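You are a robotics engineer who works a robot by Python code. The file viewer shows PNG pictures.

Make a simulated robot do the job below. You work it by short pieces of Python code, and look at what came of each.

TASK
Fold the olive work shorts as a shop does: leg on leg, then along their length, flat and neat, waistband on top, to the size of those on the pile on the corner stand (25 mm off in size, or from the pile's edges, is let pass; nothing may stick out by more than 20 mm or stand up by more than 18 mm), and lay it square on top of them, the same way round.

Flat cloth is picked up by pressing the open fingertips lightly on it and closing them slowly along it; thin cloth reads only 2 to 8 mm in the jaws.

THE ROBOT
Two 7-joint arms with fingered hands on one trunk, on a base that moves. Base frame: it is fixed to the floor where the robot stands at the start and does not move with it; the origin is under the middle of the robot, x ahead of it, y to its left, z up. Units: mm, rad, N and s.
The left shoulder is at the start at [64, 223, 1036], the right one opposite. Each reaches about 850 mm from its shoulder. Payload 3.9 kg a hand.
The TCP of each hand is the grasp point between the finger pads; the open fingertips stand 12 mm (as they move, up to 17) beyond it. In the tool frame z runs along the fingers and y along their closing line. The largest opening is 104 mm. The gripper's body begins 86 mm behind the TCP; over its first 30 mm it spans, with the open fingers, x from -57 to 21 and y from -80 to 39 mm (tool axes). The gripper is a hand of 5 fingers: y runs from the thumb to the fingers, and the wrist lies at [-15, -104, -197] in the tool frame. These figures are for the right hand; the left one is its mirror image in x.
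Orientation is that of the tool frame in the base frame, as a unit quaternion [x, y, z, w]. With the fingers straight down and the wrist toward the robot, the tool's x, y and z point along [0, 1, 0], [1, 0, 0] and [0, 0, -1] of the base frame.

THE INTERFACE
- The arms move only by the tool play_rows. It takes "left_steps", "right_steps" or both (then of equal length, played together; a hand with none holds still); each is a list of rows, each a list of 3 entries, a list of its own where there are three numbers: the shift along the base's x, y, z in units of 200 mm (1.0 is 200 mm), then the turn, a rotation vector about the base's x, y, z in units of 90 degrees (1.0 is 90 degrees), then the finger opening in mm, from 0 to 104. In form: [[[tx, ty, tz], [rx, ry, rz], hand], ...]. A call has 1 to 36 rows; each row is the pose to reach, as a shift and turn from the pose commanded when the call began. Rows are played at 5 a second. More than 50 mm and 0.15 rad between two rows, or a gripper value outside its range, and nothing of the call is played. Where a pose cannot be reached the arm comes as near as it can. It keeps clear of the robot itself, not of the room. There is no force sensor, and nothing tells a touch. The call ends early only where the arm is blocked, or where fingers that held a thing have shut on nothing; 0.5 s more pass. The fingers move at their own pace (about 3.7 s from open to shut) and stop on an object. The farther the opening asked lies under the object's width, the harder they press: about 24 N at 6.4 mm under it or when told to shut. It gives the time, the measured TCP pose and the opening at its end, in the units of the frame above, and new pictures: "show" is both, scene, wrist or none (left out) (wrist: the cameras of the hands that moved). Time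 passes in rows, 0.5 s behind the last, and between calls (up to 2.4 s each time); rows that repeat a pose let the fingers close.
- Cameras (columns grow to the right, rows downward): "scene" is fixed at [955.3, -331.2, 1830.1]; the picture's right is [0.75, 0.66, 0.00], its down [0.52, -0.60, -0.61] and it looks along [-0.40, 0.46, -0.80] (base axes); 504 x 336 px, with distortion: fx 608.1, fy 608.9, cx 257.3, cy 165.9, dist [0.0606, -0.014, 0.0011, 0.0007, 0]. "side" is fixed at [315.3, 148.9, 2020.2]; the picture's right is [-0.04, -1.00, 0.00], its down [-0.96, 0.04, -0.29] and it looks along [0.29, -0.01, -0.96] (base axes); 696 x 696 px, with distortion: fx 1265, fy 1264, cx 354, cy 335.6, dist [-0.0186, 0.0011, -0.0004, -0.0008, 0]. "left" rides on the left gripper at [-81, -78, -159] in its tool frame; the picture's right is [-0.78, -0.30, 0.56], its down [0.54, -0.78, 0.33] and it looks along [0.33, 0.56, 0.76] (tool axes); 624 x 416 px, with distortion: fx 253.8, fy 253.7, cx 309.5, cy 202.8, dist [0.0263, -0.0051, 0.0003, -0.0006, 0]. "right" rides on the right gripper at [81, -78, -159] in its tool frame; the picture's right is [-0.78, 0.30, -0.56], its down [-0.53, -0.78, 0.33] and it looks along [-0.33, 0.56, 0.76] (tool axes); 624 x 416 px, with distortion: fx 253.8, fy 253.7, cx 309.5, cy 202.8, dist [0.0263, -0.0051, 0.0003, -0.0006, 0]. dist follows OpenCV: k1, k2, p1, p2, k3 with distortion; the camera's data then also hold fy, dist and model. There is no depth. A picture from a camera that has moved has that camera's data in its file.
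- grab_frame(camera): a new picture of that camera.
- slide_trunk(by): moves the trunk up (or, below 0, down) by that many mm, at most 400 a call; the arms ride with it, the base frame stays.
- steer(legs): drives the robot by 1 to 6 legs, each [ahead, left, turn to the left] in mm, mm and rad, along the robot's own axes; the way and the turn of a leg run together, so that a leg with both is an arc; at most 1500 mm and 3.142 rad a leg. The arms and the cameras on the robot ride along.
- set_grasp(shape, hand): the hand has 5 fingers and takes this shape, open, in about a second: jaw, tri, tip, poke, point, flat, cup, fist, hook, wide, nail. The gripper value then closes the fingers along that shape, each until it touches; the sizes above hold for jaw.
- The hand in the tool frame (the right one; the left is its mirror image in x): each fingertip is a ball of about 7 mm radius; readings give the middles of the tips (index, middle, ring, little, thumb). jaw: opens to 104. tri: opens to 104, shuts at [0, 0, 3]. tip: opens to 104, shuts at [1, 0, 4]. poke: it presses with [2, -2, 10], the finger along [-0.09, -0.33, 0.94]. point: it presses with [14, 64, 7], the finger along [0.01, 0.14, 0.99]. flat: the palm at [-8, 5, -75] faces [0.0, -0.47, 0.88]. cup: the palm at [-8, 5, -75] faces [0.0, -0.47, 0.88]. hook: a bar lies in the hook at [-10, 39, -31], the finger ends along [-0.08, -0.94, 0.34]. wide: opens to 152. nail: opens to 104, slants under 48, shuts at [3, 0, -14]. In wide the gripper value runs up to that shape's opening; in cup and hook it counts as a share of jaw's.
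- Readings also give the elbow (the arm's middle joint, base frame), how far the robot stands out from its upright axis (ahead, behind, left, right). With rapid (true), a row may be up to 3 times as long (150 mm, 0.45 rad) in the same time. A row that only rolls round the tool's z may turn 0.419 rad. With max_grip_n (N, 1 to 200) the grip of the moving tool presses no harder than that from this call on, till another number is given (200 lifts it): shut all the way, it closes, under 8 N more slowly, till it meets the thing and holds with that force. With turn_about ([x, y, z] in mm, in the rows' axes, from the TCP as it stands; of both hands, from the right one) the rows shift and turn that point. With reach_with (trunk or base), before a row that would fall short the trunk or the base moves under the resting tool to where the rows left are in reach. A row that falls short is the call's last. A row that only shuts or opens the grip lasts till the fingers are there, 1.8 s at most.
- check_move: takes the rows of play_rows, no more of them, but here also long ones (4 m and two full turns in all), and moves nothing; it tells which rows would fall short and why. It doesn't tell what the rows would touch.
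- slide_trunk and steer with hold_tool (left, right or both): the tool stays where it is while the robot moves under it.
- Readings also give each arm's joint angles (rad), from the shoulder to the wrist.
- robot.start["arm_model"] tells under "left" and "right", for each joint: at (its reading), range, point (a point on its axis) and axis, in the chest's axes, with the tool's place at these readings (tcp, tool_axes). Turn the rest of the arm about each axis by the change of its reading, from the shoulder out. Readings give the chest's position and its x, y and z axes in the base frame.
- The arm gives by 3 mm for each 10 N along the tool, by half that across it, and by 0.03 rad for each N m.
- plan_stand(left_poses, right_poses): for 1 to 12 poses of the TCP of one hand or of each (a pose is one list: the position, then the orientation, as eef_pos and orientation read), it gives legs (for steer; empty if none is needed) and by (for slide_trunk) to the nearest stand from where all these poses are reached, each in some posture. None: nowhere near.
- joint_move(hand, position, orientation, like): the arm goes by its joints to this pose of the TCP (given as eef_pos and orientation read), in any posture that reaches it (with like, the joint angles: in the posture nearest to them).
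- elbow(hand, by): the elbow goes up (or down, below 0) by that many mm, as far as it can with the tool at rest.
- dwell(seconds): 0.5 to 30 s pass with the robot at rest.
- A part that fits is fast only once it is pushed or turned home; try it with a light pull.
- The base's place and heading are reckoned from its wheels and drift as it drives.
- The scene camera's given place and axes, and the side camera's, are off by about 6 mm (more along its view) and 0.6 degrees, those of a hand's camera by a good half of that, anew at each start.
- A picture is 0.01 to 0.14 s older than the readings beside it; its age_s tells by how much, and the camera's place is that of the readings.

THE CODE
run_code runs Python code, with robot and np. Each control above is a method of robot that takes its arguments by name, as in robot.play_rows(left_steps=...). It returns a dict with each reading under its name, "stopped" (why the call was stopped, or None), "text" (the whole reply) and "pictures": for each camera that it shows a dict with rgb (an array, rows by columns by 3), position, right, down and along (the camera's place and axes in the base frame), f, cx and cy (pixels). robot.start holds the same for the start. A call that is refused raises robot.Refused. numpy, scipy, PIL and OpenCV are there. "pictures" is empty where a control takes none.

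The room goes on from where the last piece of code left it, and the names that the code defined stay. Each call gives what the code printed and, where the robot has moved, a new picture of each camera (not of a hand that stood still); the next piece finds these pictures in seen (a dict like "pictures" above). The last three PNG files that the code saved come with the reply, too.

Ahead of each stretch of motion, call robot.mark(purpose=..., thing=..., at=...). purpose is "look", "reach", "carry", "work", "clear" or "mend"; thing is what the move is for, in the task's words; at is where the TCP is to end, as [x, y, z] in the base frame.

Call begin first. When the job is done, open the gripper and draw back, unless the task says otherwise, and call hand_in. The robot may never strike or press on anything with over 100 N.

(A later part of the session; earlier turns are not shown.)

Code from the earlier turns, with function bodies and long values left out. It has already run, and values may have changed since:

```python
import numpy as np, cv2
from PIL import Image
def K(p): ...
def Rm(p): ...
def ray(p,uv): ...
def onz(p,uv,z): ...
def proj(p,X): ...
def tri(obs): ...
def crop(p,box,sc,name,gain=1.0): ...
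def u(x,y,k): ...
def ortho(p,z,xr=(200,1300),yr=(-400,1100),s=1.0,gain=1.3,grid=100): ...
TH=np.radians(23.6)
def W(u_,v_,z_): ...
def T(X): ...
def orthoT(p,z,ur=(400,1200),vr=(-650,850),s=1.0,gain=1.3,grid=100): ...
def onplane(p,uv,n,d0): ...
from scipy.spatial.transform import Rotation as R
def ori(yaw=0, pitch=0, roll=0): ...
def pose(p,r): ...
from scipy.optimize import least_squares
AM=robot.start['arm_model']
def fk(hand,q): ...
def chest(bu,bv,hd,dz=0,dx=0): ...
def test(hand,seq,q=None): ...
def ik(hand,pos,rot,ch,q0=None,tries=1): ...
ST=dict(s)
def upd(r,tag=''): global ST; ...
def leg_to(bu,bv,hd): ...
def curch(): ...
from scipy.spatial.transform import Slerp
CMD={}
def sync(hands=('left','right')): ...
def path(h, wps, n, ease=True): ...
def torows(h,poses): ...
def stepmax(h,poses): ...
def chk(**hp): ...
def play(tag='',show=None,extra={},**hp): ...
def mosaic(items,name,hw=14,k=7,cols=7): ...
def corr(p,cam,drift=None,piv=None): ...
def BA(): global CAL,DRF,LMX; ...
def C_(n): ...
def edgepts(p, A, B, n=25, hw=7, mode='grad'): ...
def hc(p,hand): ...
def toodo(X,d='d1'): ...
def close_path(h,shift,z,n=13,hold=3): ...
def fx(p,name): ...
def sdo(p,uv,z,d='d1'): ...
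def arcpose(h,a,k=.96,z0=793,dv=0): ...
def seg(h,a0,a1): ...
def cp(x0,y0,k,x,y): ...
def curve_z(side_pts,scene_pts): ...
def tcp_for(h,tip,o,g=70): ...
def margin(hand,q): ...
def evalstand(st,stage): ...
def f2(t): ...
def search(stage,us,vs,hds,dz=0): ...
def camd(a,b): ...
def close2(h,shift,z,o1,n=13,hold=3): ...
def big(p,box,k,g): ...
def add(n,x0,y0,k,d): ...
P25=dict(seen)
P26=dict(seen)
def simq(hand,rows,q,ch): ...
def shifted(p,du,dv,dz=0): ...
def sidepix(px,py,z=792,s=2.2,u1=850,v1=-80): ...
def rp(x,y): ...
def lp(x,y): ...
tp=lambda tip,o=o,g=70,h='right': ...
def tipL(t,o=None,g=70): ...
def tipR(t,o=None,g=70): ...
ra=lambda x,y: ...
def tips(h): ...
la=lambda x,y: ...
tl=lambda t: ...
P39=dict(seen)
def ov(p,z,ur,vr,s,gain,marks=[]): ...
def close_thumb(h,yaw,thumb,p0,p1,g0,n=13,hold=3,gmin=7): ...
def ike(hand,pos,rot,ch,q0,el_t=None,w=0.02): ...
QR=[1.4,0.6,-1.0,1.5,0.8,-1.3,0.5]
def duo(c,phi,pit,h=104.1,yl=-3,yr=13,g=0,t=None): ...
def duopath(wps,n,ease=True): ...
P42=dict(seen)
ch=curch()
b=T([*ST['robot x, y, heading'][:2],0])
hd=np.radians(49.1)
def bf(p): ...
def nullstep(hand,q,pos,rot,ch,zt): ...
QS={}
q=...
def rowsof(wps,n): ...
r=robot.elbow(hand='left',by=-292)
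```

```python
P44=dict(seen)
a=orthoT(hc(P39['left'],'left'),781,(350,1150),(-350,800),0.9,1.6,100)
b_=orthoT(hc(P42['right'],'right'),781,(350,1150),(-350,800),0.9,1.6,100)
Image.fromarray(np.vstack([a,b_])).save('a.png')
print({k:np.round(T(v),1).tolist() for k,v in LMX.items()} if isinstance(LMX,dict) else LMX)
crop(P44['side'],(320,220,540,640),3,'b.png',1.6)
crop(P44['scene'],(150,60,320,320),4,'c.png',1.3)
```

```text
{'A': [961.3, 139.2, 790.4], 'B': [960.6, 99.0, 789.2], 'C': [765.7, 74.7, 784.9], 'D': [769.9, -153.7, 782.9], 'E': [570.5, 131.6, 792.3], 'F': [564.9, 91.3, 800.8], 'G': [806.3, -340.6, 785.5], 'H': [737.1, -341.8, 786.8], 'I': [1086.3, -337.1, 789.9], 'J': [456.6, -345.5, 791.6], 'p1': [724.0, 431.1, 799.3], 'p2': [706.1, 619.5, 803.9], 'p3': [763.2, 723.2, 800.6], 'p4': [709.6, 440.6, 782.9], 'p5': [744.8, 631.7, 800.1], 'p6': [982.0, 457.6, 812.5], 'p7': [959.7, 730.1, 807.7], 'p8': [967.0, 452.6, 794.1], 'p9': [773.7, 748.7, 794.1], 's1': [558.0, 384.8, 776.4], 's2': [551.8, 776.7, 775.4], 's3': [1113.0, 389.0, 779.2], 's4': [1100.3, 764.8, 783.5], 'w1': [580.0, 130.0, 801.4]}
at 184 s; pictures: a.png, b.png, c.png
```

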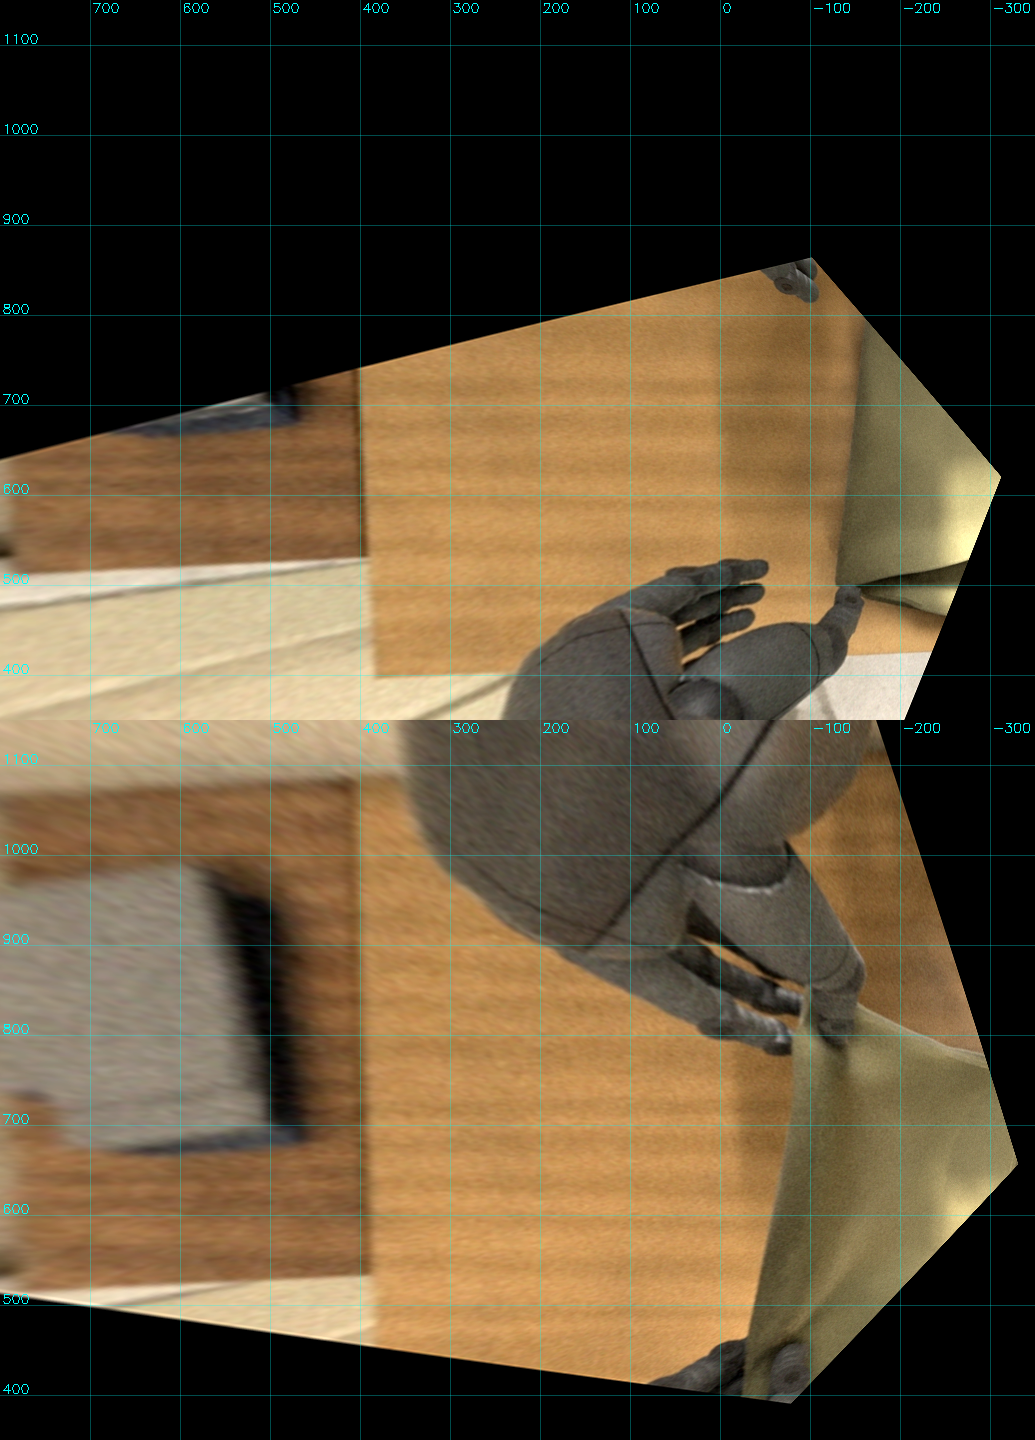

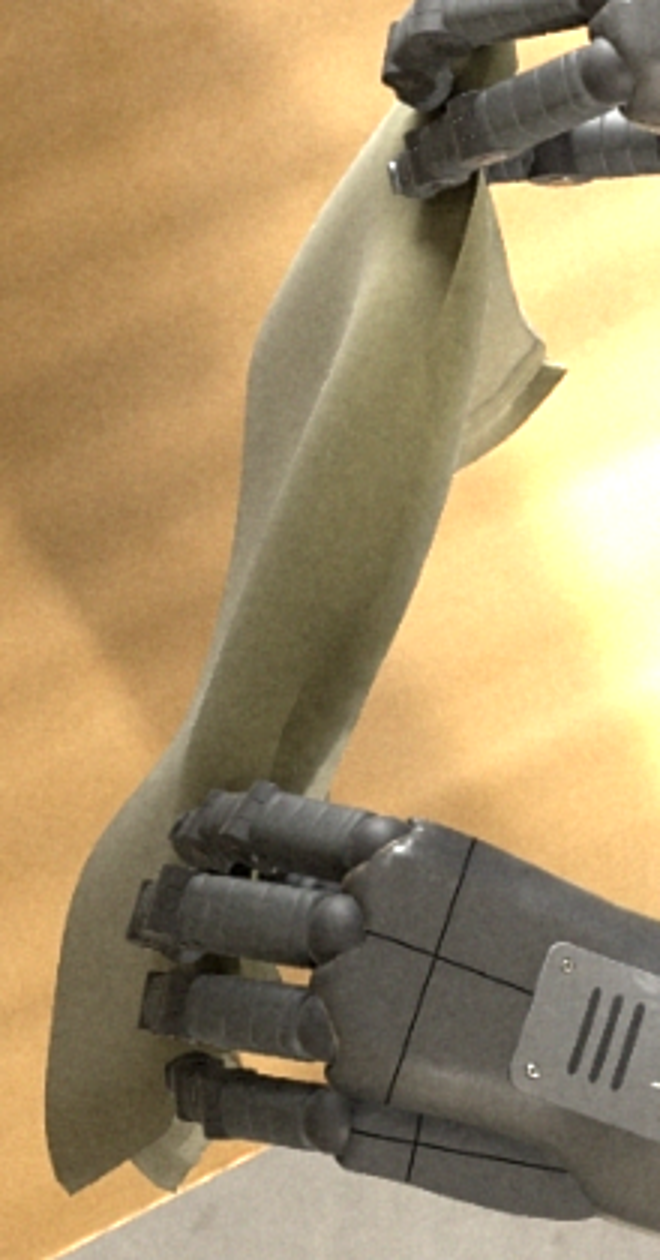

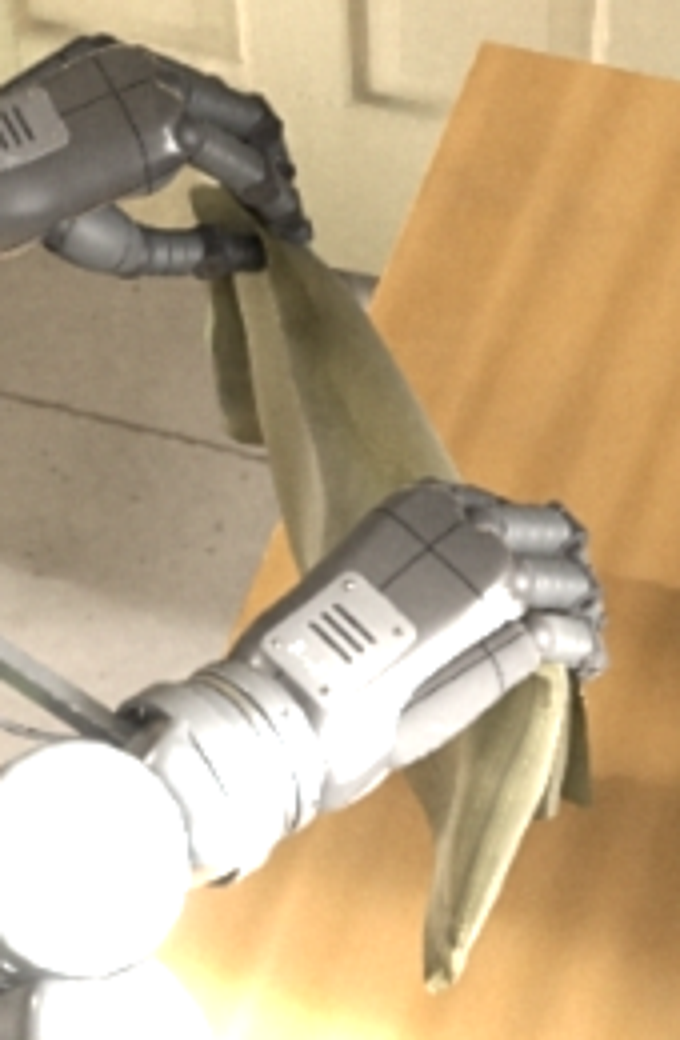

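```python
def o2t(p,ang=2.3,c=(550,-230)):
    p=np.array(p,float); a=np.radians(-ang); d=p[:2]-c
    return np.r_[np.array(c)+[d[0]*np.cos(a)-d[1]*np.sin(a),d[0]*np.sin(a)+d[1]*np.cos(a)],p[2:]]
Sd=fx(P44['side'],'side'); Sc=fx(P44['scene'],'scene')
sp=lambda x,y:(320+(x+.5)/3-.5,220+(y+.5)/3-.5); cp_=lambda x,y:(150+(x+.5)/4-.5,60+(y+.5)/4-.5)
for nm,a,b in [('waist centre',(562,368),(440,988)),('hem inner',(250,360),(590,805)),('hem outer',(175,1190),(240,440)),('L index',(185,830),(300,232))]:
    X,e=tri([(Sd,sp(*a)),(Sc,cp_(*b))]); print(nm,T(X).round(1),e)
print('TCP true',o2t(T(ST['right_eef_pos'])).round(1),o2t(T(ST['left_eef_pos'])).round(1),'L index',o2t(tips('left')[0]).round(1))
def leg_from(a,b):
    h=TH+np.radians(a[2]); th=np.radians(b[2]-a[2]); d=R.from_euler('z',-h).apply(W(b[0],b[1],0)-W(a[0],a[1],0))[:2]
    if abs(th)<1e-4: return [float(d[0]),float(d[1]),0.]
    M=np.array([[np.sin(th),-(1-np.cos(th))],[1-np.cos(th),np.sin(th)]])/th
    x=np.linalg.solve(M,d); return [float(x[0]),float(x[1]),float(th)]
print(leg_to(110,-110,27),leg_from((110,-110,27),(106,368,10.3)))
```

```text
waist centre [ 602.1 -270.5  862.3] [1.7, 1.7]
hem inner [ 641.9 -178.7  885. ] [1.6, 1.6]
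hem outer [425.4 -44.4 893.9] [3.5, 3.5]
L index [ 484.   -76.6 1099.2] [1.6, 1.6]
TCP true [ 611.7 -209.  1099.5] [ 461.1  -65.9 1099.7] L index [ 478.8  -65.8 1104.1]
[261.5943350192711, 395.697667276271, -0.38486339849086926] [149.596857168709, 455.7909116177091, -0.291469985083053]
at 184 s; pictures: none, as the robot has not moved
```

```python
r=robot.steer(legs=[leg_to(115,-110,28),leg_from((115,-110,28),(65,366,10.3))]); upd(r,'drive'); print(ST['left_fingertips'],ST['right_fingertips'],ST['stands out'])
```

```text
drive stopped: None t 190.2 base [ 74.17 356.85] hd 10.4
   left [ 626.21  572.59 1099.7 ] open 2.8 q [1.234, -0.038, -0.274, 2.066, -0.07, -1.773, 0.225] elbow [383. 624. 890.]
   right [ 664.78  368.37 1099.7 ] open 3.0 q [1.782, 0.716, -1.079, 2.058, 0.649, -1.323, 1.047] elbow [ 465.   -1. 1053.]
[[-9.9, 12.6, 4.6], [11.6, 8.8, 4.1], [28.2, 3.3, 0.2], [43.2, 5.4, -11.9], [-8.2, -5.8, 0.9]] [[12.8, 11.2, 4.9], [-10.7, 10.6, 5.0], [-28.1, 3.8, 0.6], [-41.1, 4.7, -12.8], [2.7, -6.6, 0.2]] [620.0, 430.0, 280.0, 500.0]
at 191 s; pictures: scene, right, left, side
```

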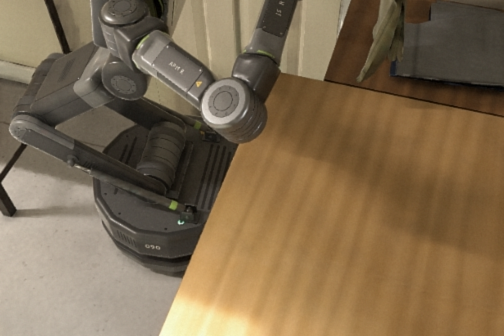

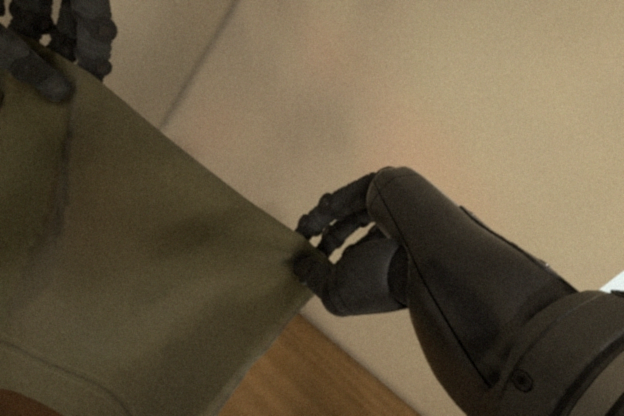

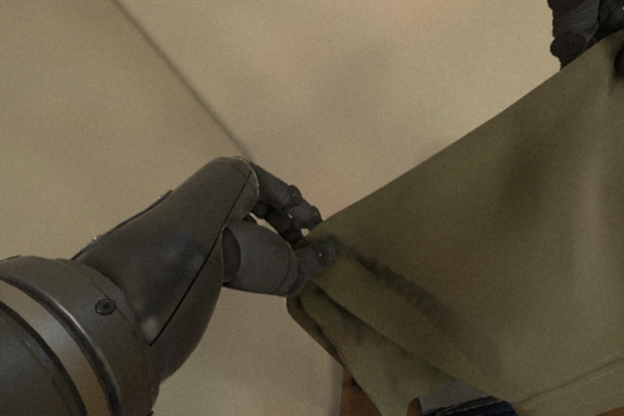

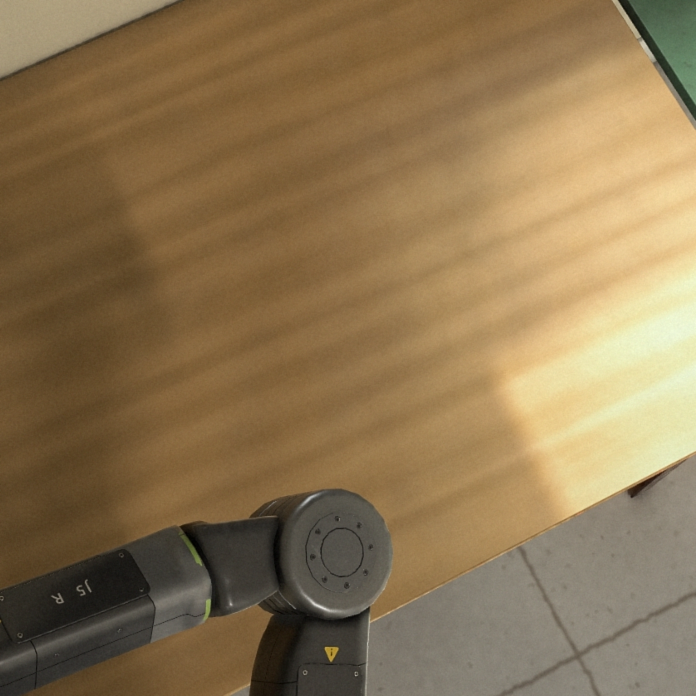

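```python
P45=dict(seen); sync()
Image.fromarray(np.hstack([big(P45['side'],(270,480,410,620),5,1.6),big(P45['scene'],(190,70,260,140),10,1.6)])).save('a.png')
crop(P45['left'],(310,330,560,416),5,'b.png',2.5)
crop(P45['scene'],(310,0,504,130),6,'c.png',2.0)
def axes_of(hand,q):
    m=AM[hand]; Rr=np.eye(3); out=[]
    for i in range(7):
        a=np.array(m['axis'][i]);a=a/np.linalg.norm(a); out.append(Rr@a); Rr=Rr@R.from_rotvec(a*(q[i]-m['at'][i])).as_matrix()
    return out
c,A=curch(); q=ST['right_joint angles']; _,_,pts=fk('right',q); ax=axes_of('right',q)
print('elbow',T(c+A@pts[3]),T(ST['right_elbow']),'axis',T(A@ax[3]),'fore',T(A@ax[4]),'wrist',T(c+A@pts[5]))
```

```text
elbow [ 466.06   -3.02 1051.9 ] [ 465.35   -1.42 1053.  ] axis [-0.26 -0.41  0.87] fore [-0.02  0.91  0.42] wrist [ 479.41  269.1  1184.54]
at 191 s; pictures: a.png, b.png, c.png
```

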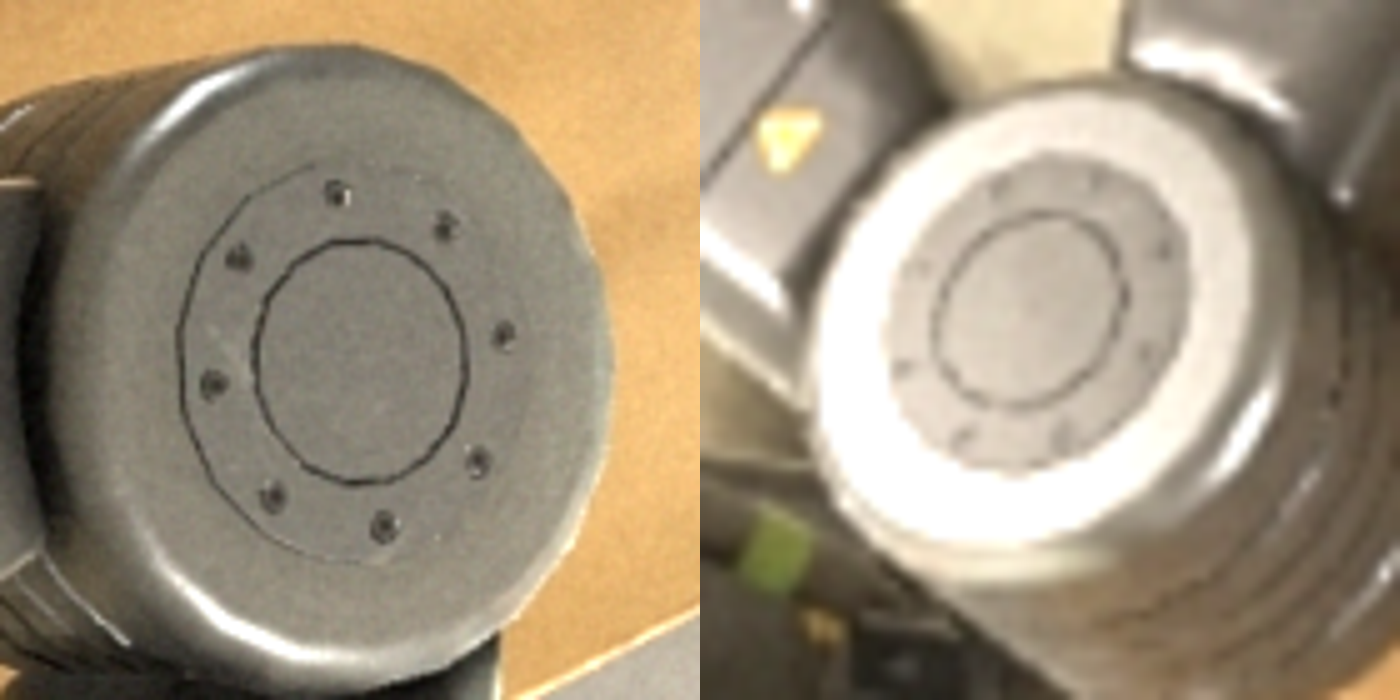

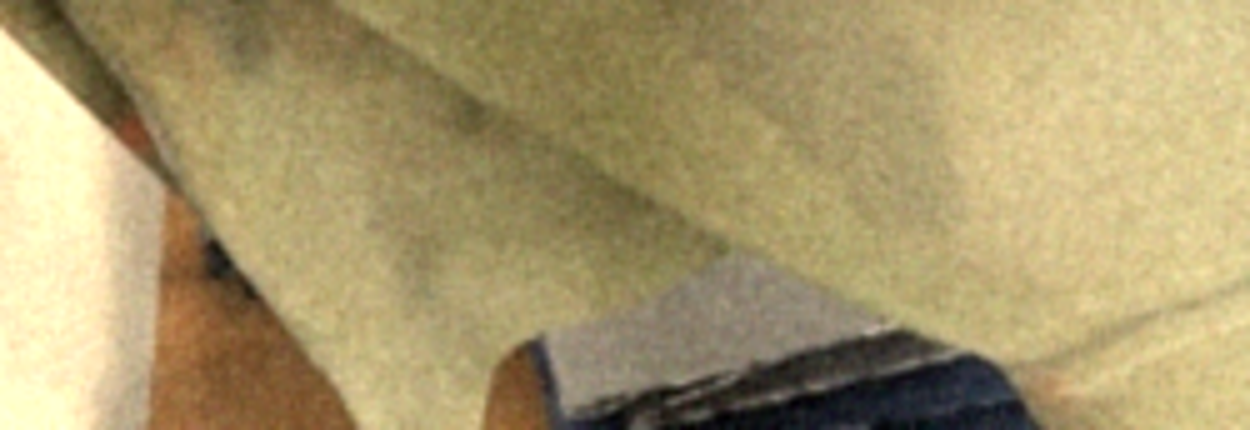

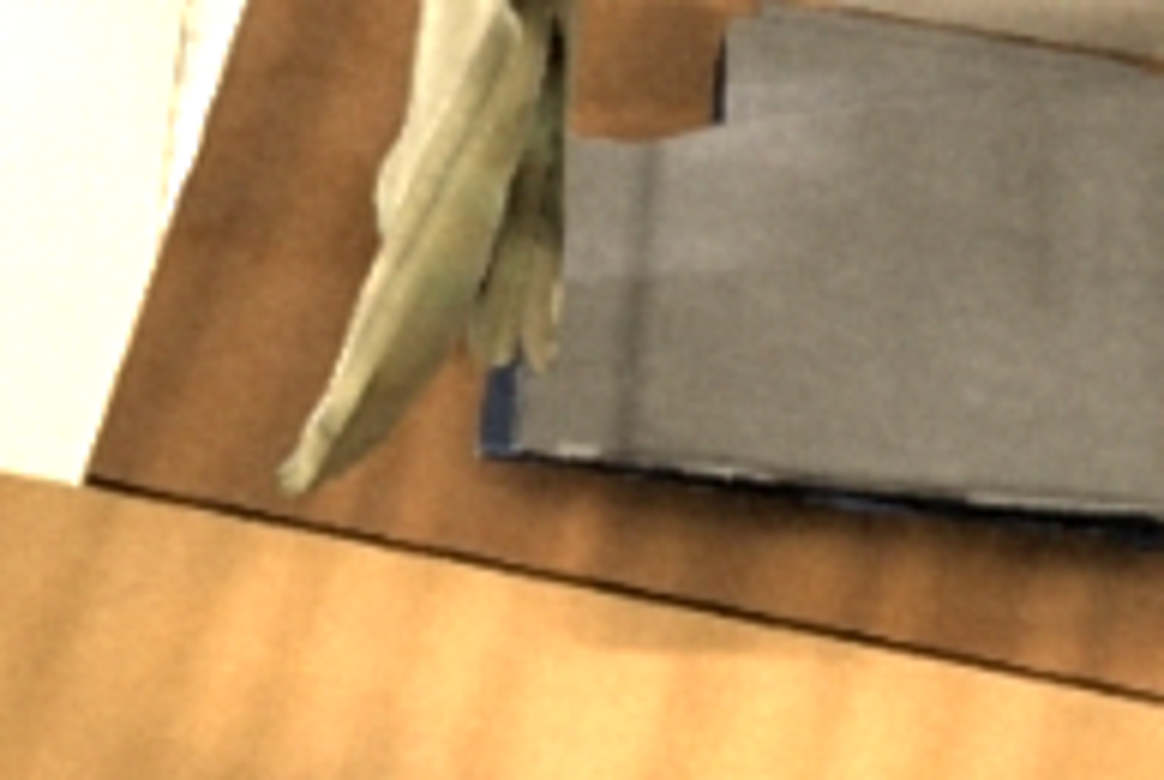

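```python
Sd=fx(P45['side'],'side'); Sc=fx(P45['scene'],'scene'); L5=hc(P45['left'],'left'); R5=hc(P45['right'],'right')
X,e=tri([(Sd,(270+360/5-.5,480+361/5-.5)),(Sc,(190+332/10-.5,70+310/10-.5))]); Xt=T(X); print('cap true',Xt.round(1),e)
el=T(ST['right_elbow']); axv=T(A@ax[3]); d=(Xt[2]-el[2])/axv[2]; Xo=el+d*axv; print('d',d,'cap odo',Xo.round(1))
p2o=T(onz(L5,(310+562/5-.5,330+412/5-.5),804)); print('p2 odo',p2o.round(1),'true',T(LMX['p2']).round(1))
print('waist edge pt',T(onz(L5,(310+885/5-.5,330+320/5-.5),803)).round(1))
print('stand left edge',[T(onz(L5,(310+x/5-.5,330+y/5-.5),779)).round(1) for x,y in[(166,190),(150,425)]])
print('table/wall',[T(onz(R5,px,781)).round(1) for px in[(301,314),(360,366),(416,414)]])
# room corner as vertical line
def vline(p,a,b):
    o=T(p['position']); ds=[T(ray(p,x)[0]) for x in(a,b)]; return o[:2],[np.degrees(np.arctan2(d_[1],d_[0])) for d_ in ds]
print(vline(L5,(118,4),(250,153)),vline(R5,(236,4),(163,127)))
def fit2(Ao,Bt):
    Ao=np.array(Ao)[:,:2];Bt=np.array(Bt)[:,:2]; a=Ao-Ao.mean(0);b=Bt-Bt.mean(0)
    th=np.arctan2((a[:,0]*b[:,1]-a[:,1]*b[:,0]).sum(),(a*b).sum()); M=np.array([[np.cos(th),-np.sin(th)],[np.sin(th),np.cos(th)]]); t=Bt.mean(0)-M@Ao.mean(0)
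    print('odo->true turn %.2f'%np.degrees(th),'res',(Ao@M.T+t-Bt).round(1).tolist()); return M,t,np.degrees(th)
M2,t2,th2=fit2([Xo,p2o],[Xt,T(LMX['p2'])])
b=T([*ST['robot x, y, heading'][:2],0])[:2]; print('base true',M2@b+t2,10.4+th2)
```

```text
cap true [ 462.8  -32.9 1088.4] [0.3, 0.3]
d 40.597295949756614 cap odo [ 454.8  -18.2 1088.4]
p2 odo [674.8 642.2 804. ] true [706.1 619.5 803.9]
waist edge pt [686.9 560.2 803. ]
stand left edge [array([776.2, 803. , 779. ]), array([698.1, 797.8, 779. ])]
table/wall [array([1106.6,  256.2,  781. ]), array([1107.7,   55.1,  781. ]), array([1114.3, -127.6,  781. ])]
(array([472.39, 468.23]), [np.float64(31.806221200237164), np.float64(30.966668656571418)]) (array([487.54, 380.83]), [np.float64(37.53943420463161), np.float64(37.7968458472818)])
odo->true turn -2.03 res [[0.0, 0.1], [-0.0, -0.1]]
base true [ 95.72 355.45] 8.372456716622438
at 191 s; pictures: none, as the robot has not moved
```

```python
def t2o(p): p=np.array(p,float); return np.r_[M2.T@(p[:2]-t2),p[2:]]
PA=np.radians(5.5)
def PF(x,y,z):  # pile frame -> odo table coords
    return t2o((724+x*np.cos(PA)-y*np.sin(PA),431+x*np.sin(PA)+y*np.cos(PA),z))
def toPF(p):
    t=M2@np.array(p[:2])+t2-[724,431]; return np.r_[t[0]*np.cos(PA)+t[1]*np.sin(PA),-t[0]*np.sin(PA)+t[1]*np.cos(PA),p[2:]]
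PHI=4.7-th2
print('PHI',PHI,[PF(*x).round() for x in[(0,0,800),(0,190,800),(260,2,810),(263,275,810),(80,312,795)]], 'leg',t2o((460,343)).round(),'wall',t2o((700,778)).round(),t2o((450,778)).round())
print('now centre',toPF((T(CMD['left']['p'])+T(CMD['right']['p']))/2).round())
ql=ST['left_joint angles']; qr=ST['right_joint angles']
for stt in [(145,385,8.4),(150,395,8.4),(145,385,10.4)]:
    st=(*t2o(stt[:2]),stt[2]-th2); print(stt,np.round(st))
    for nm,(x,z,pit) in {'end15':(226,832,15),'end22':(226,832,22),'wipe25':(280,840,25),'wipe32':(280,840,32)}.items():
        a,b=duo(PF(x,131,z),PHI,pit,108.5)
        ra_=ike('left',W(*a[0]),a[1],chest(*st),[1.3,0.,-0.2,1.0,0,-0.9,0.1]); rb=ike('right',W(*b[0]),b[1],chest(*st),QR)
        print('  ',nm,'L %.0f'%ra_[0],ra_[1].round(1),ra_[2].round(),'R %.0f'%rb[0],rb[1].round(1),rb[2].round())
print(chest(74.17,356.85,10.4)[0],curch()[0])
```

```text
PHI 6.727543283377562 [array([699., 455., 800.]), array([674., 643., 800.]), array([957., 491., 810.]), array([924., 762., 810.]), array([738., 774., 795.])] leg [439. 357.] wall [663. 801.] [413. 792.]
now centre [ -51.   23. 1100.]
(145, 385, 8.4) [122. 388.  10.]
   end15 L 0 [ 1.4  0.1 -0.4  0.7  0.4 -0.9  0. ] [445. 710. 931.] R 0 [ 1.6  0.  -1.2  0.6  0.8 -0.8  0.6] [545. 250. 988.]
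   end22 L 0 [ 1.3  0.2 -0.4  0.9  0.3 -0.9  0.1] [429. 717. 898.] R 0 [ 1.5  0.1 -1.2  0.8  0.5 -0.8  0.7] [545. 225. 962.]
   wipe25 L 3 [ 1.6  0.  -0.3  0.1  0.4 -0.5 -0.2] [ 468.  679. 1000.] R 7 [ 1.6 -0.2 -1.3  0.1  1.  -0.4  0.4] [ 527.  313. 1002.]
   wipe32 L 0 [ 1.4  0.1 -0.4  0.5  0.4 -0.5 -0. ] [452. 698. 943.] R 0 [ 1.6 -0.1 -1.3  0.4  0.6 -0.4  0.7] [536. 280. 982.]
(150, 395, 8.4) [127. 398.  10.]
   end15 L 0 [ 1.3  0.1 -0.4  0.8  0.4 -1.   0.1] [447. 720. 923.] R 0 [ 1.6  0.1 -1.2  0.7  0.7 -0.8  0.6] [552. 243. 979.]
   end22 L 0 [ 1.2  0.2 -0.4  0.9  0.3 -0.9  0.1] [431. 727. 892.] R 0 [ 1.5  0.1 -1.2  0.9  0.5 -0.8  0.7] [549. 221. 954.]
   wipe25 L 0 [ 1.5  0.  -0.4  0.3  0.4 -0.6 -0.1] [468. 696. 974.] R 0 [ 1.6 -0.1 -1.3  0.2  0.9 -0.5  0.4] [ 537.  308. 1000.]
   wipe32 L 0 [ 1.4  0.1 -0.4  0.6  0.4 -0.5  0.1] [452. 711. 930.] R 0 [ 1.5  0.  -1.2  0.5  0.5 -0.5  0.8] [546. 263. 970.]
(145, 385, 10.4) [122. 388.  12.]
   end15 L 0 [ 1.4  0.1 -0.5  0.6  0.4 -0.9  0. ] [442. 709. 946.] R 0 [ 1.6  0.1 -1.2  0.7  0.7 -0.8  0.6] [553. 242. 978.]
   end22 L 0 [ 1.3  0.1 -0.4  0.8  0.4 -0.8  0.1] [426. 718. 910.] R 0 [ 1.5  0.2 -1.1  0.9  0.5 -0.8  0.7] [551. 220. 953.]
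   wipe25 L 9 [ 1.6 -0.  -0.3  0.1  0.5 -0.4 -0.2] [ 461.  678. 1001.] R 0 [ 1.6 -0.1 -1.3  0.2  0.9 -0.5  0.4] [ 538.  307. 1000.]
   wipe32 L 0 [ 1.5  0.  -0.4  0.3  0.6 -0.4 -0.2] [454. 687. 971.] R 0 [ 1.5  0.  -1.2  0.5  0.4 -0.5  0.8] [547. 261. 969.]
[ -52.    374.79 1042.3 ] [ -55.9  369.6 1043.7]
at 191 s; pictures: none, as the robot has not moved
```

```python
H2=108
stB=(125,395,10.4)
dB=toPF((*(np.array(stB[:2])),0))-toPF((74.17,356.85,0)); print('base shift in pile frame',dB.round(1))
y0=131-dB[1]
wA=[duo(PF(-112,y0,1045),PHI,40,H2,t=8),duo(PF(-88,y0,1007),PHI,40,H2,t=12),duo(PF(-62,y0,997),PHI,40,H2,t=15)]
pl,pr=duopath(wA,15)
sl_=simq('left',pl,ST['left_joint angles'],curch()); sr_=simq('right',pr,ST['right_joint angles'],curch())
print('L',[(round(e),el.round().astype(int).tolist(),round(q[5],1),round(q[3],1)) for e,q,el in sl_[2::3]])
print('R',[(round(e),el.round().astype(int).tolist(),round(q[5],1),round(q[3],1)) for e,q,el in sr_[2::3]])
wB=[duo(PF(-62+dB[0],131,997),PHI,40,H2),duo(PF(55,131,980),PHI,36,H2),duo(PF(125,131,938),PHI,30,H2),duo(PF(188,131,884),PHI,22,H2),duo(PF(224,131,836),PHI,16,H2)]
rl,rr=rowsof(wB,4)
print('L',[(round(e),el.round().astype(int).tolist(),round(q[5],1),round(q[3],1)) for e,q,el in simq('left',rl,sl_[-1][1],chest(*stB))[3::4]])
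print('R',[(round(e),el.round().astype(int).tolist(),round(q[5],1),round(q[3],1)) for e,q,el in simq('right',rr,sr_[-1][1],chest(*stB))[3::4]])
c=chk(left=pl,right=pr); print([camd(a,b) for a,b in zip(pl,pr)])
```

```text
base shift in pile frame [55.4 31.2  0. ]
L [(0, [371, 642, 872], np.float64(-1.8), np.float64(2.2)), (0, [349, 660, 846], np.float64(-1.8), np.float64(2.3)), (0, [321, 664, 815], np.float64(-1.7), np.float64(2.3)), (0, [303, 658, 796], np.float64(-1.6), np.float64(2.3)), (0, [303, 656, 795], np.float64(-1.5), np.float64(2.2))]
R [(0, [478, 23, 1054], np.float64(-1.5), np.float64(2.2)), (0, [490, 58, 1052], np.float64(-1.6), np.float64(2.2)), (0, [494, 72, 1035], np.float64(-1.7), np.float64(2.2)), (0, [492, 64, 1018], np.float64(-1.6), np.float64(2.2)), (0, [491, 62, 1013], np.float64(-1.5), np.float64(2.1))]
L [(0, [380, 696, 811], np.float64(-1.4), np.float64(2.0)), (0, [400, 694, 833], np.float64(-1.3), np.float64(1.6)), (0, [427, 691, 871], np.float64(-1.2), np.float64(1.2)), (0, [448, 687, 912], np.float64(-1.0), np.float64(0.8))]
R [(0, [548, 108, 1011], np.float64(-1.3), np.float64(1.9)), (0, [552, 132, 1003], np.float64(-1.1), np.float64(1.6)), (0, [556, 180, 998], np.float64(-0.9), np.float64(1.1)), (0, [552, 236, 992], np.float64(-0.8), np.float64(0.7))]
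{'left': (np.float64(17.2), 0.011), 'right': (np.float64(17.8), 0.011)}
every row is in reach
left fingertips at the last pose, as now bent (base frame): [[316.0, 840.0, 1002.0], [303.0, 857.0, 1000.0], [289.0, 869.0, 1000.0], [276.0, 879.0, 1009.0], [300.0, 834.0, 993.0]]
right fingertips at the last pose, as now bent (base frame): [[408.0, 673.0, 1000.0], [424.0, 656.0, 1000.0], [430.0, 638.0, 999.0], [434.0, 623.0, 1009.0], [403.0, 656.0, 992.0]]
[95, 96, 97, 98, 99, 100, 101, 102, 102, 102, 102, 102, 102, 102, 102]
at 193 s; pictures: scene, side
```

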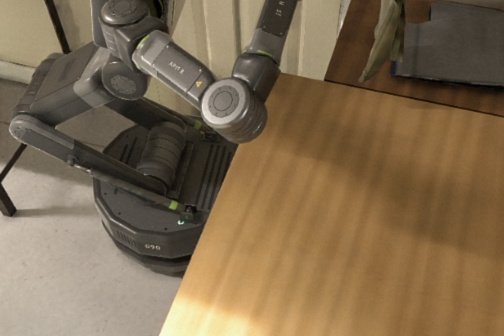

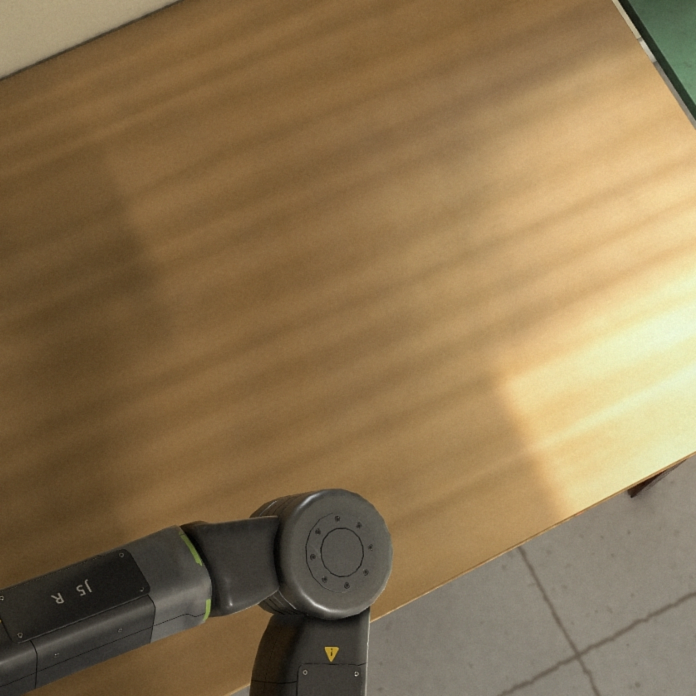

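```python
cands=[]
for i in range(0,46):
    p=globals().get('P%d'%i)
    if p is None: continue
    for h in('left','right'):
        if h in p:
            Xh=W(430,770,1000); c_=(Xh-np.array(p[h]['position']))@Rm(p[h]).T
            if c_[2]>100:
                uv=proj(p[h],Xh)
                if 15<uv[0]<610 and 10<uv[1]<400: cands.append((i,h,uv.round(),T(p[h]['position']).round()))
for c_ in cands: print(c_)
ims=[]
for i,h,uv,_ in cands[:24]:
    x0=int(np.clip(uv[0]-50,0,524)); y0=int(np.clip(uv[1]-50,0,316))
    a=big(globals()['P%d'%i][h],(x0,y0,x0+100,y0+100),2,1.3).copy(); cv2.putText(a,'%d%s %d,%d'%(i,h[0],x0,y0),(3,14),0,0.5,(255,0,0),2); ims.append(a)
while len(ims)%6: ims.append(np.zeros_like(ims[0]))
Image.fromarray(np.vstack([np.hstack(ims[i:i+6]) for i in range(0,len(ims),6)])).save('a.png')
```

```text
(18, 'left', array([52., 96.]), array([ 599.,  -75., 1047.]))
(23, 'left', array([52., 96.]), array([ 600.,  -75., 1048.]))
(24, 'left', array([144., 193.]), array([ 572., -281., 1167.]))
(24, 'right', array([240.,  13.]), array([ 661., -272., 1155.]))
(25, 'left', array([149., 190.]), array([ 568., -272., 1166.]))
(25, 'right', array([244.,  18.]), array([ 659., -261., 1154.]))
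(26, 'left', array([ 69., 180.]), array([ 550., -491.,  967.]))
(27, 'left', array([ 63., 171.]), array([ 545., -531.,  932.]))
(29, 'left', array([41., 72.]), array([ 506., -191., 1068.]))
(30, 'left', array([41., 72.]), array([ 505., -191., 1067.]))
(31, 'left', array([41., 72.]), array([ 505., -191., 1067.]))
(32, 'left', array([41., 72.]), array([ 506., -191., 1067.]))
(33, 'left', array([41., 72.]), array([ 507., -191., 1067.]))
(35, 'left', array([41., 73.]), array([ 506., -192., 1068.]))
(42, 'left', array([161.,  40.]), array([ 607., -284., 1053.]))
(43, 'left', array([223., 258.]), array([ 398., -241., 1173.]))
(43, 'right', array([76., 17.]), array([ 460., -311., 1172.]))
(44, 'left', array([223., 259.]), array([ 399., -242., 1172.]))
(44, 'right', array([75., 18.]), array([ 461., -311., 1172.]))
at 193 s; pictures: a.png
```

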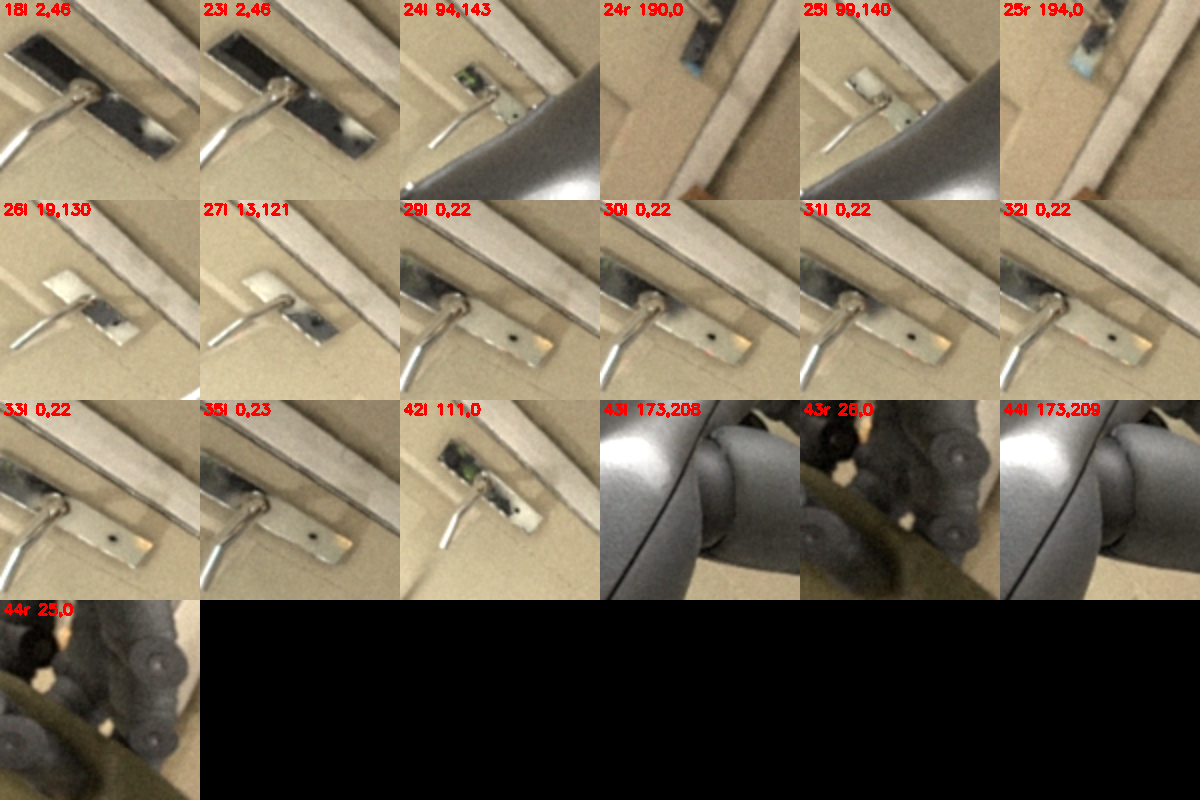

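```python
def onv(p,uv,v):
    o=T(p['position']); d=T(ray(p,uv)[0]); return o+d*(v-o[1])/d[1]
Sc0=fx(P44['scene'],'scene')
print('door bottom (floor)',[T(onz(Sc0,px,0)).round() for px in[(137,107),(190,117),(243,128)]],'frame/skirting',[T(onz(Sc0,px,0)).round() for px in[(131,107),(120,104),(60,93)]])
Lh=hc(P42['left'],'left'); Lh2=hc(P26['left'],'left'); Lh3=hc(P25['left'],'left')
pts42={'hub':(111+84/2,84/2),'keyhole':(111+116/2,111/2),'lever tip':(111+43/2,147/2),'lever knee':(111+57/2,116/2)}
pts26={'hub':(19+89/2,130+100/2),'keyhole':(19+116/2,130+122/2),'lever tip':(19+13/2,130+147/2),'lever knee':(19+45/2,130+120/2)}
pts25={'hub':(99+83/2,140+101/2),'keyhole':(99+109/2,140+119/2),'lever tip':(99+25/2,140+152/2),'lever knee':(99+50/2,140+121/2)}
for k in pts42:
    print(k,[o2t(onv(Lh,pts42[k],v)).round() for v in(720,780)],[o2t(onv(Lh2,pts26[k],v),1.0).round() for v in(720,780)],[o2t(onv(Lh3,pts25[k],v),1.0).round() for v in(720,780)])
crop(P45['scene'],(90,0,300,150),5,'a.png',1.4)
crop(P42['left'],(110,0,210,90),10,'b.png',1.4)
```

```text
door bottom (floor) [array([-269.,  785.,    0.]), array([-41., 800.,   0.]), array([183., 810.,   0.])] frame/skirting [array([-292.,  778.,   -0.]), array([-343.,  779.,    0.]), array([-607.,  760.,    0.])]
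hub [array([ 459.,  724., 1018.]), array([ 450.,  785., 1016.])] [array([ 440.,  722., 1013.]), array([ 434.,  782., 1015.])] [array([ 436.,  722., 1027.]), array([ 428.,  782., 1019.])]
keyhole [array([459., 724., 970.]), array([451., 785., 965.])] [array([440., 722., 964.]), array([435., 782., 963.])] [array([443., 722., 981.]), array([435., 782., 969.])]
lever tip [array([ 342.,  729., 1013.]), array([ 326.,  790., 1010.])] [array([ 321.,  724., 1011.]), array([ 310.,  784., 1013.])] [array([ 323.,  724., 1016.]), array([ 308.,  784., 1007.])]
lever knee [array([ 394.,  727., 1021.]), array([ 382.,  788., 1019.])] [array([ 377.,  723., 1020.]), array([ 369.,  783., 1023.])] [array([ 381.,  723., 1032.]), array([ 370.,  783., 1023.])]
at 193 s; pictures: a.png, b.png
```

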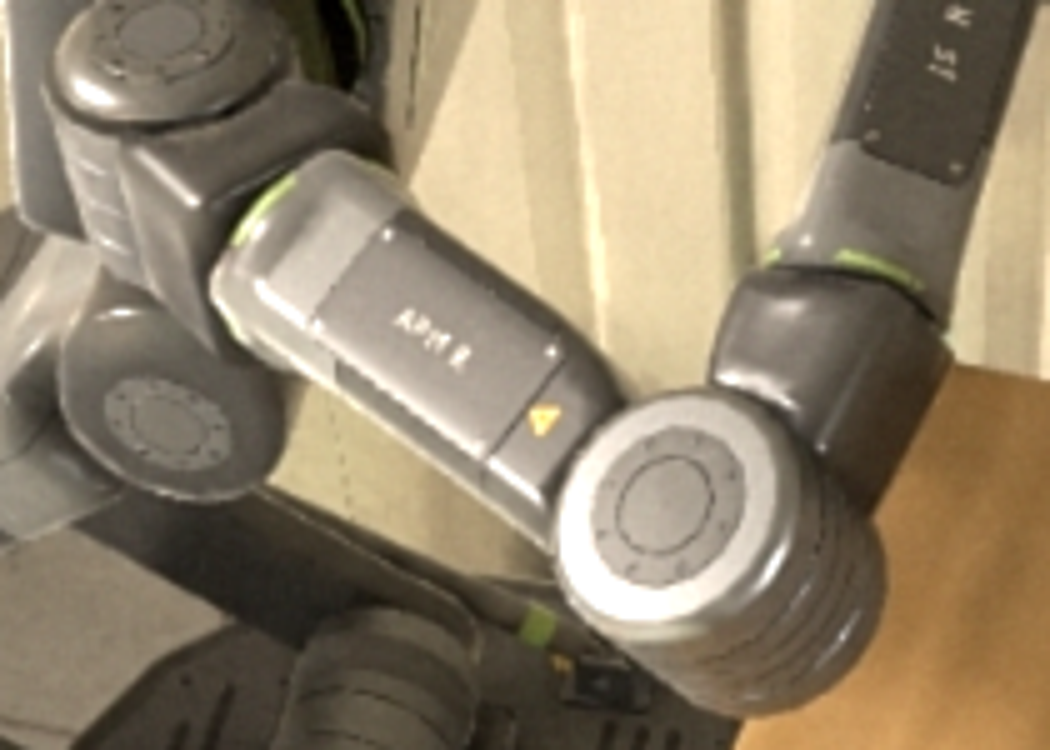

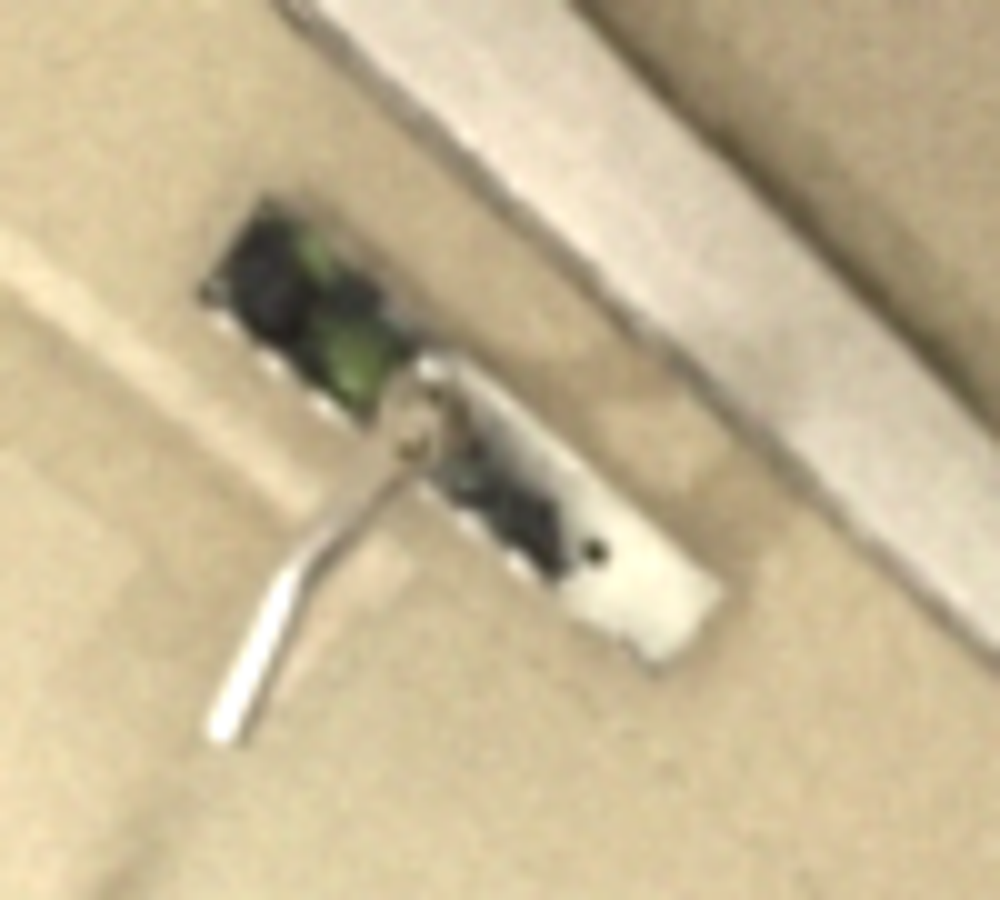

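```python
YL=3
wA=[duo(PF(-112,y0,1045),PHI,40,H2,yl=YL,t=8),duo(PF(-88,y0,1007),PHI,40,H2,yl=YL,t=12),duo(PF(-62,y0,997),PHI,40,H2,yl=YL,t=15)]
pl,pr=duopath(wA,15)
print([camd(a,b) for a,b in zip(pl,pr)])
r=play('lower',left=pl,right=pr); print(ST['stands out'])
```

```text
[94, 93, 93, 92, 92, 90, 88, 86, 86, 86, 86, 86, 86, 86, 86]
lower stopped: None t 196.1 base [ 74.12 356.98] hd 10.4
   left [624.51 551.72 996.4 ] open 0.0 q [1.059, 0.237, -0.6, 2.164, -0.066, -1.634, 0.623] elbow [331. 700. 844.]
   right [649.59 340.85 997.  ] open 0.0 q [1.566, 0.834, -1.183, 2.257, 0.367, -1.33, 1.23] elbow [ 443.  -34. 1000.]
    left meas-cmd [-0.75 -1.99 -0.6 ] rot 0.007 tips [[-5.4, 13.1, 5.9], [10.3, 7.3, 4.2], [28.3, 2.5, 0.5], [43.0, 3.5, -11.9], [-7.6, -4.8, 1.9]]
    right meas-cmd [-0.98  1.65 -0.  ] rot 0.006 tips [[10.5, 13.2, 6.2], [-12.0, 7.6, 3.5], [-27.8, 1.8, 0.6], [-44.0, 3.3, -11.3], [8.0, -5.1, 1.7]]
[600.0, 430.0, 360.0, 530.0]
at 197 s; pictures: scene, right, left, side
```

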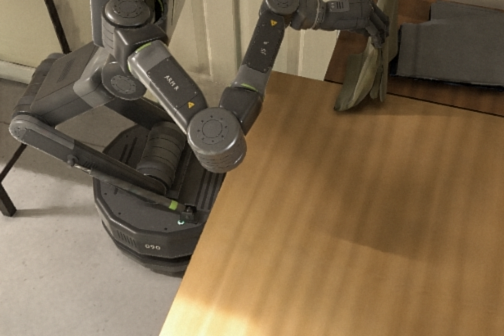

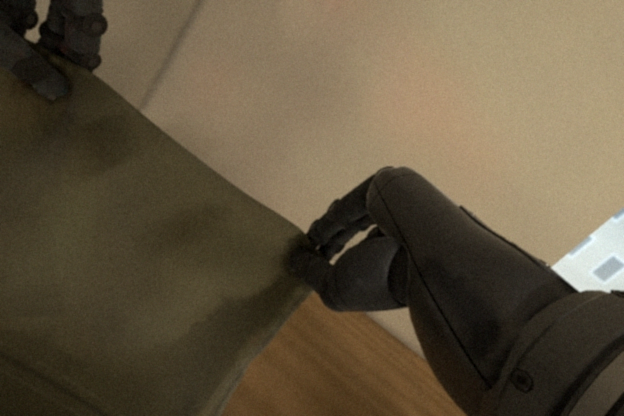

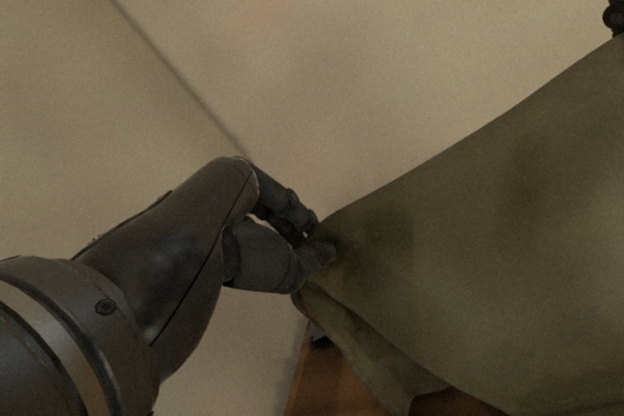

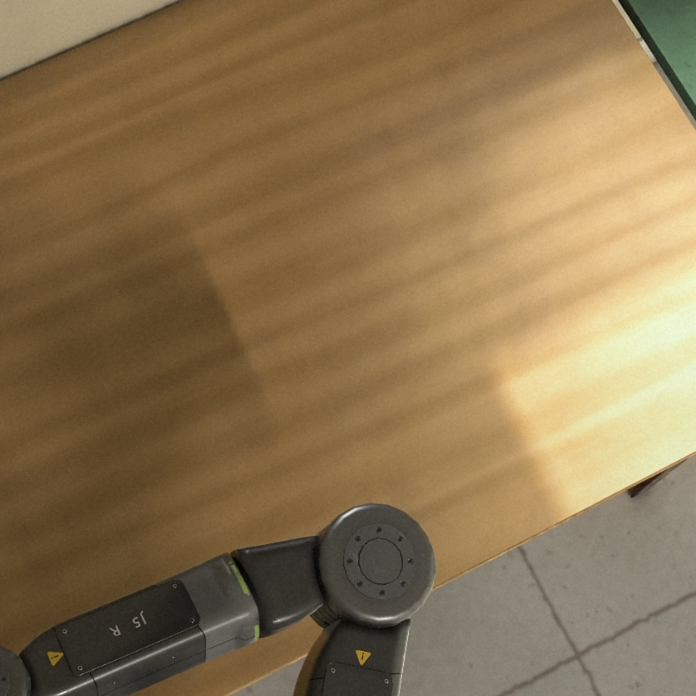

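```python
P46=dict(seen)
Image.fromarray(np.vstack([np.hstack([big(P['left'],(250,170,380,300),5,2.6),big(P['right'],(250,170,380,300),5,2.6)]) for P in (P45,P46)])).save('a.png')
Image.fromarray(np.vstack([np.hstack([big(P['right'],(0,0,140,130),4,2.8),big(P['left'],(270,270,480,400),4,2.8)]) for P in (P45,P46)])).save('b.png')
crop(P46['scene'],(310,0,440,125),9,'c.png',2.2)
for h in('left','right'):
    t=np.array(ST[h+'_fingertips']); print(h,[round(np.linalg.norm(t[i]-t[4])-14,1) for i in range(3)])
```

```text
left [np.float64(4.5), np.float64(7.7), np.float64(22.7)]
right [np.float64(5.0), np.float64(9.8), np.float64(22.5)]
at 197 s; pictures: a.png, b.png, c.png
```

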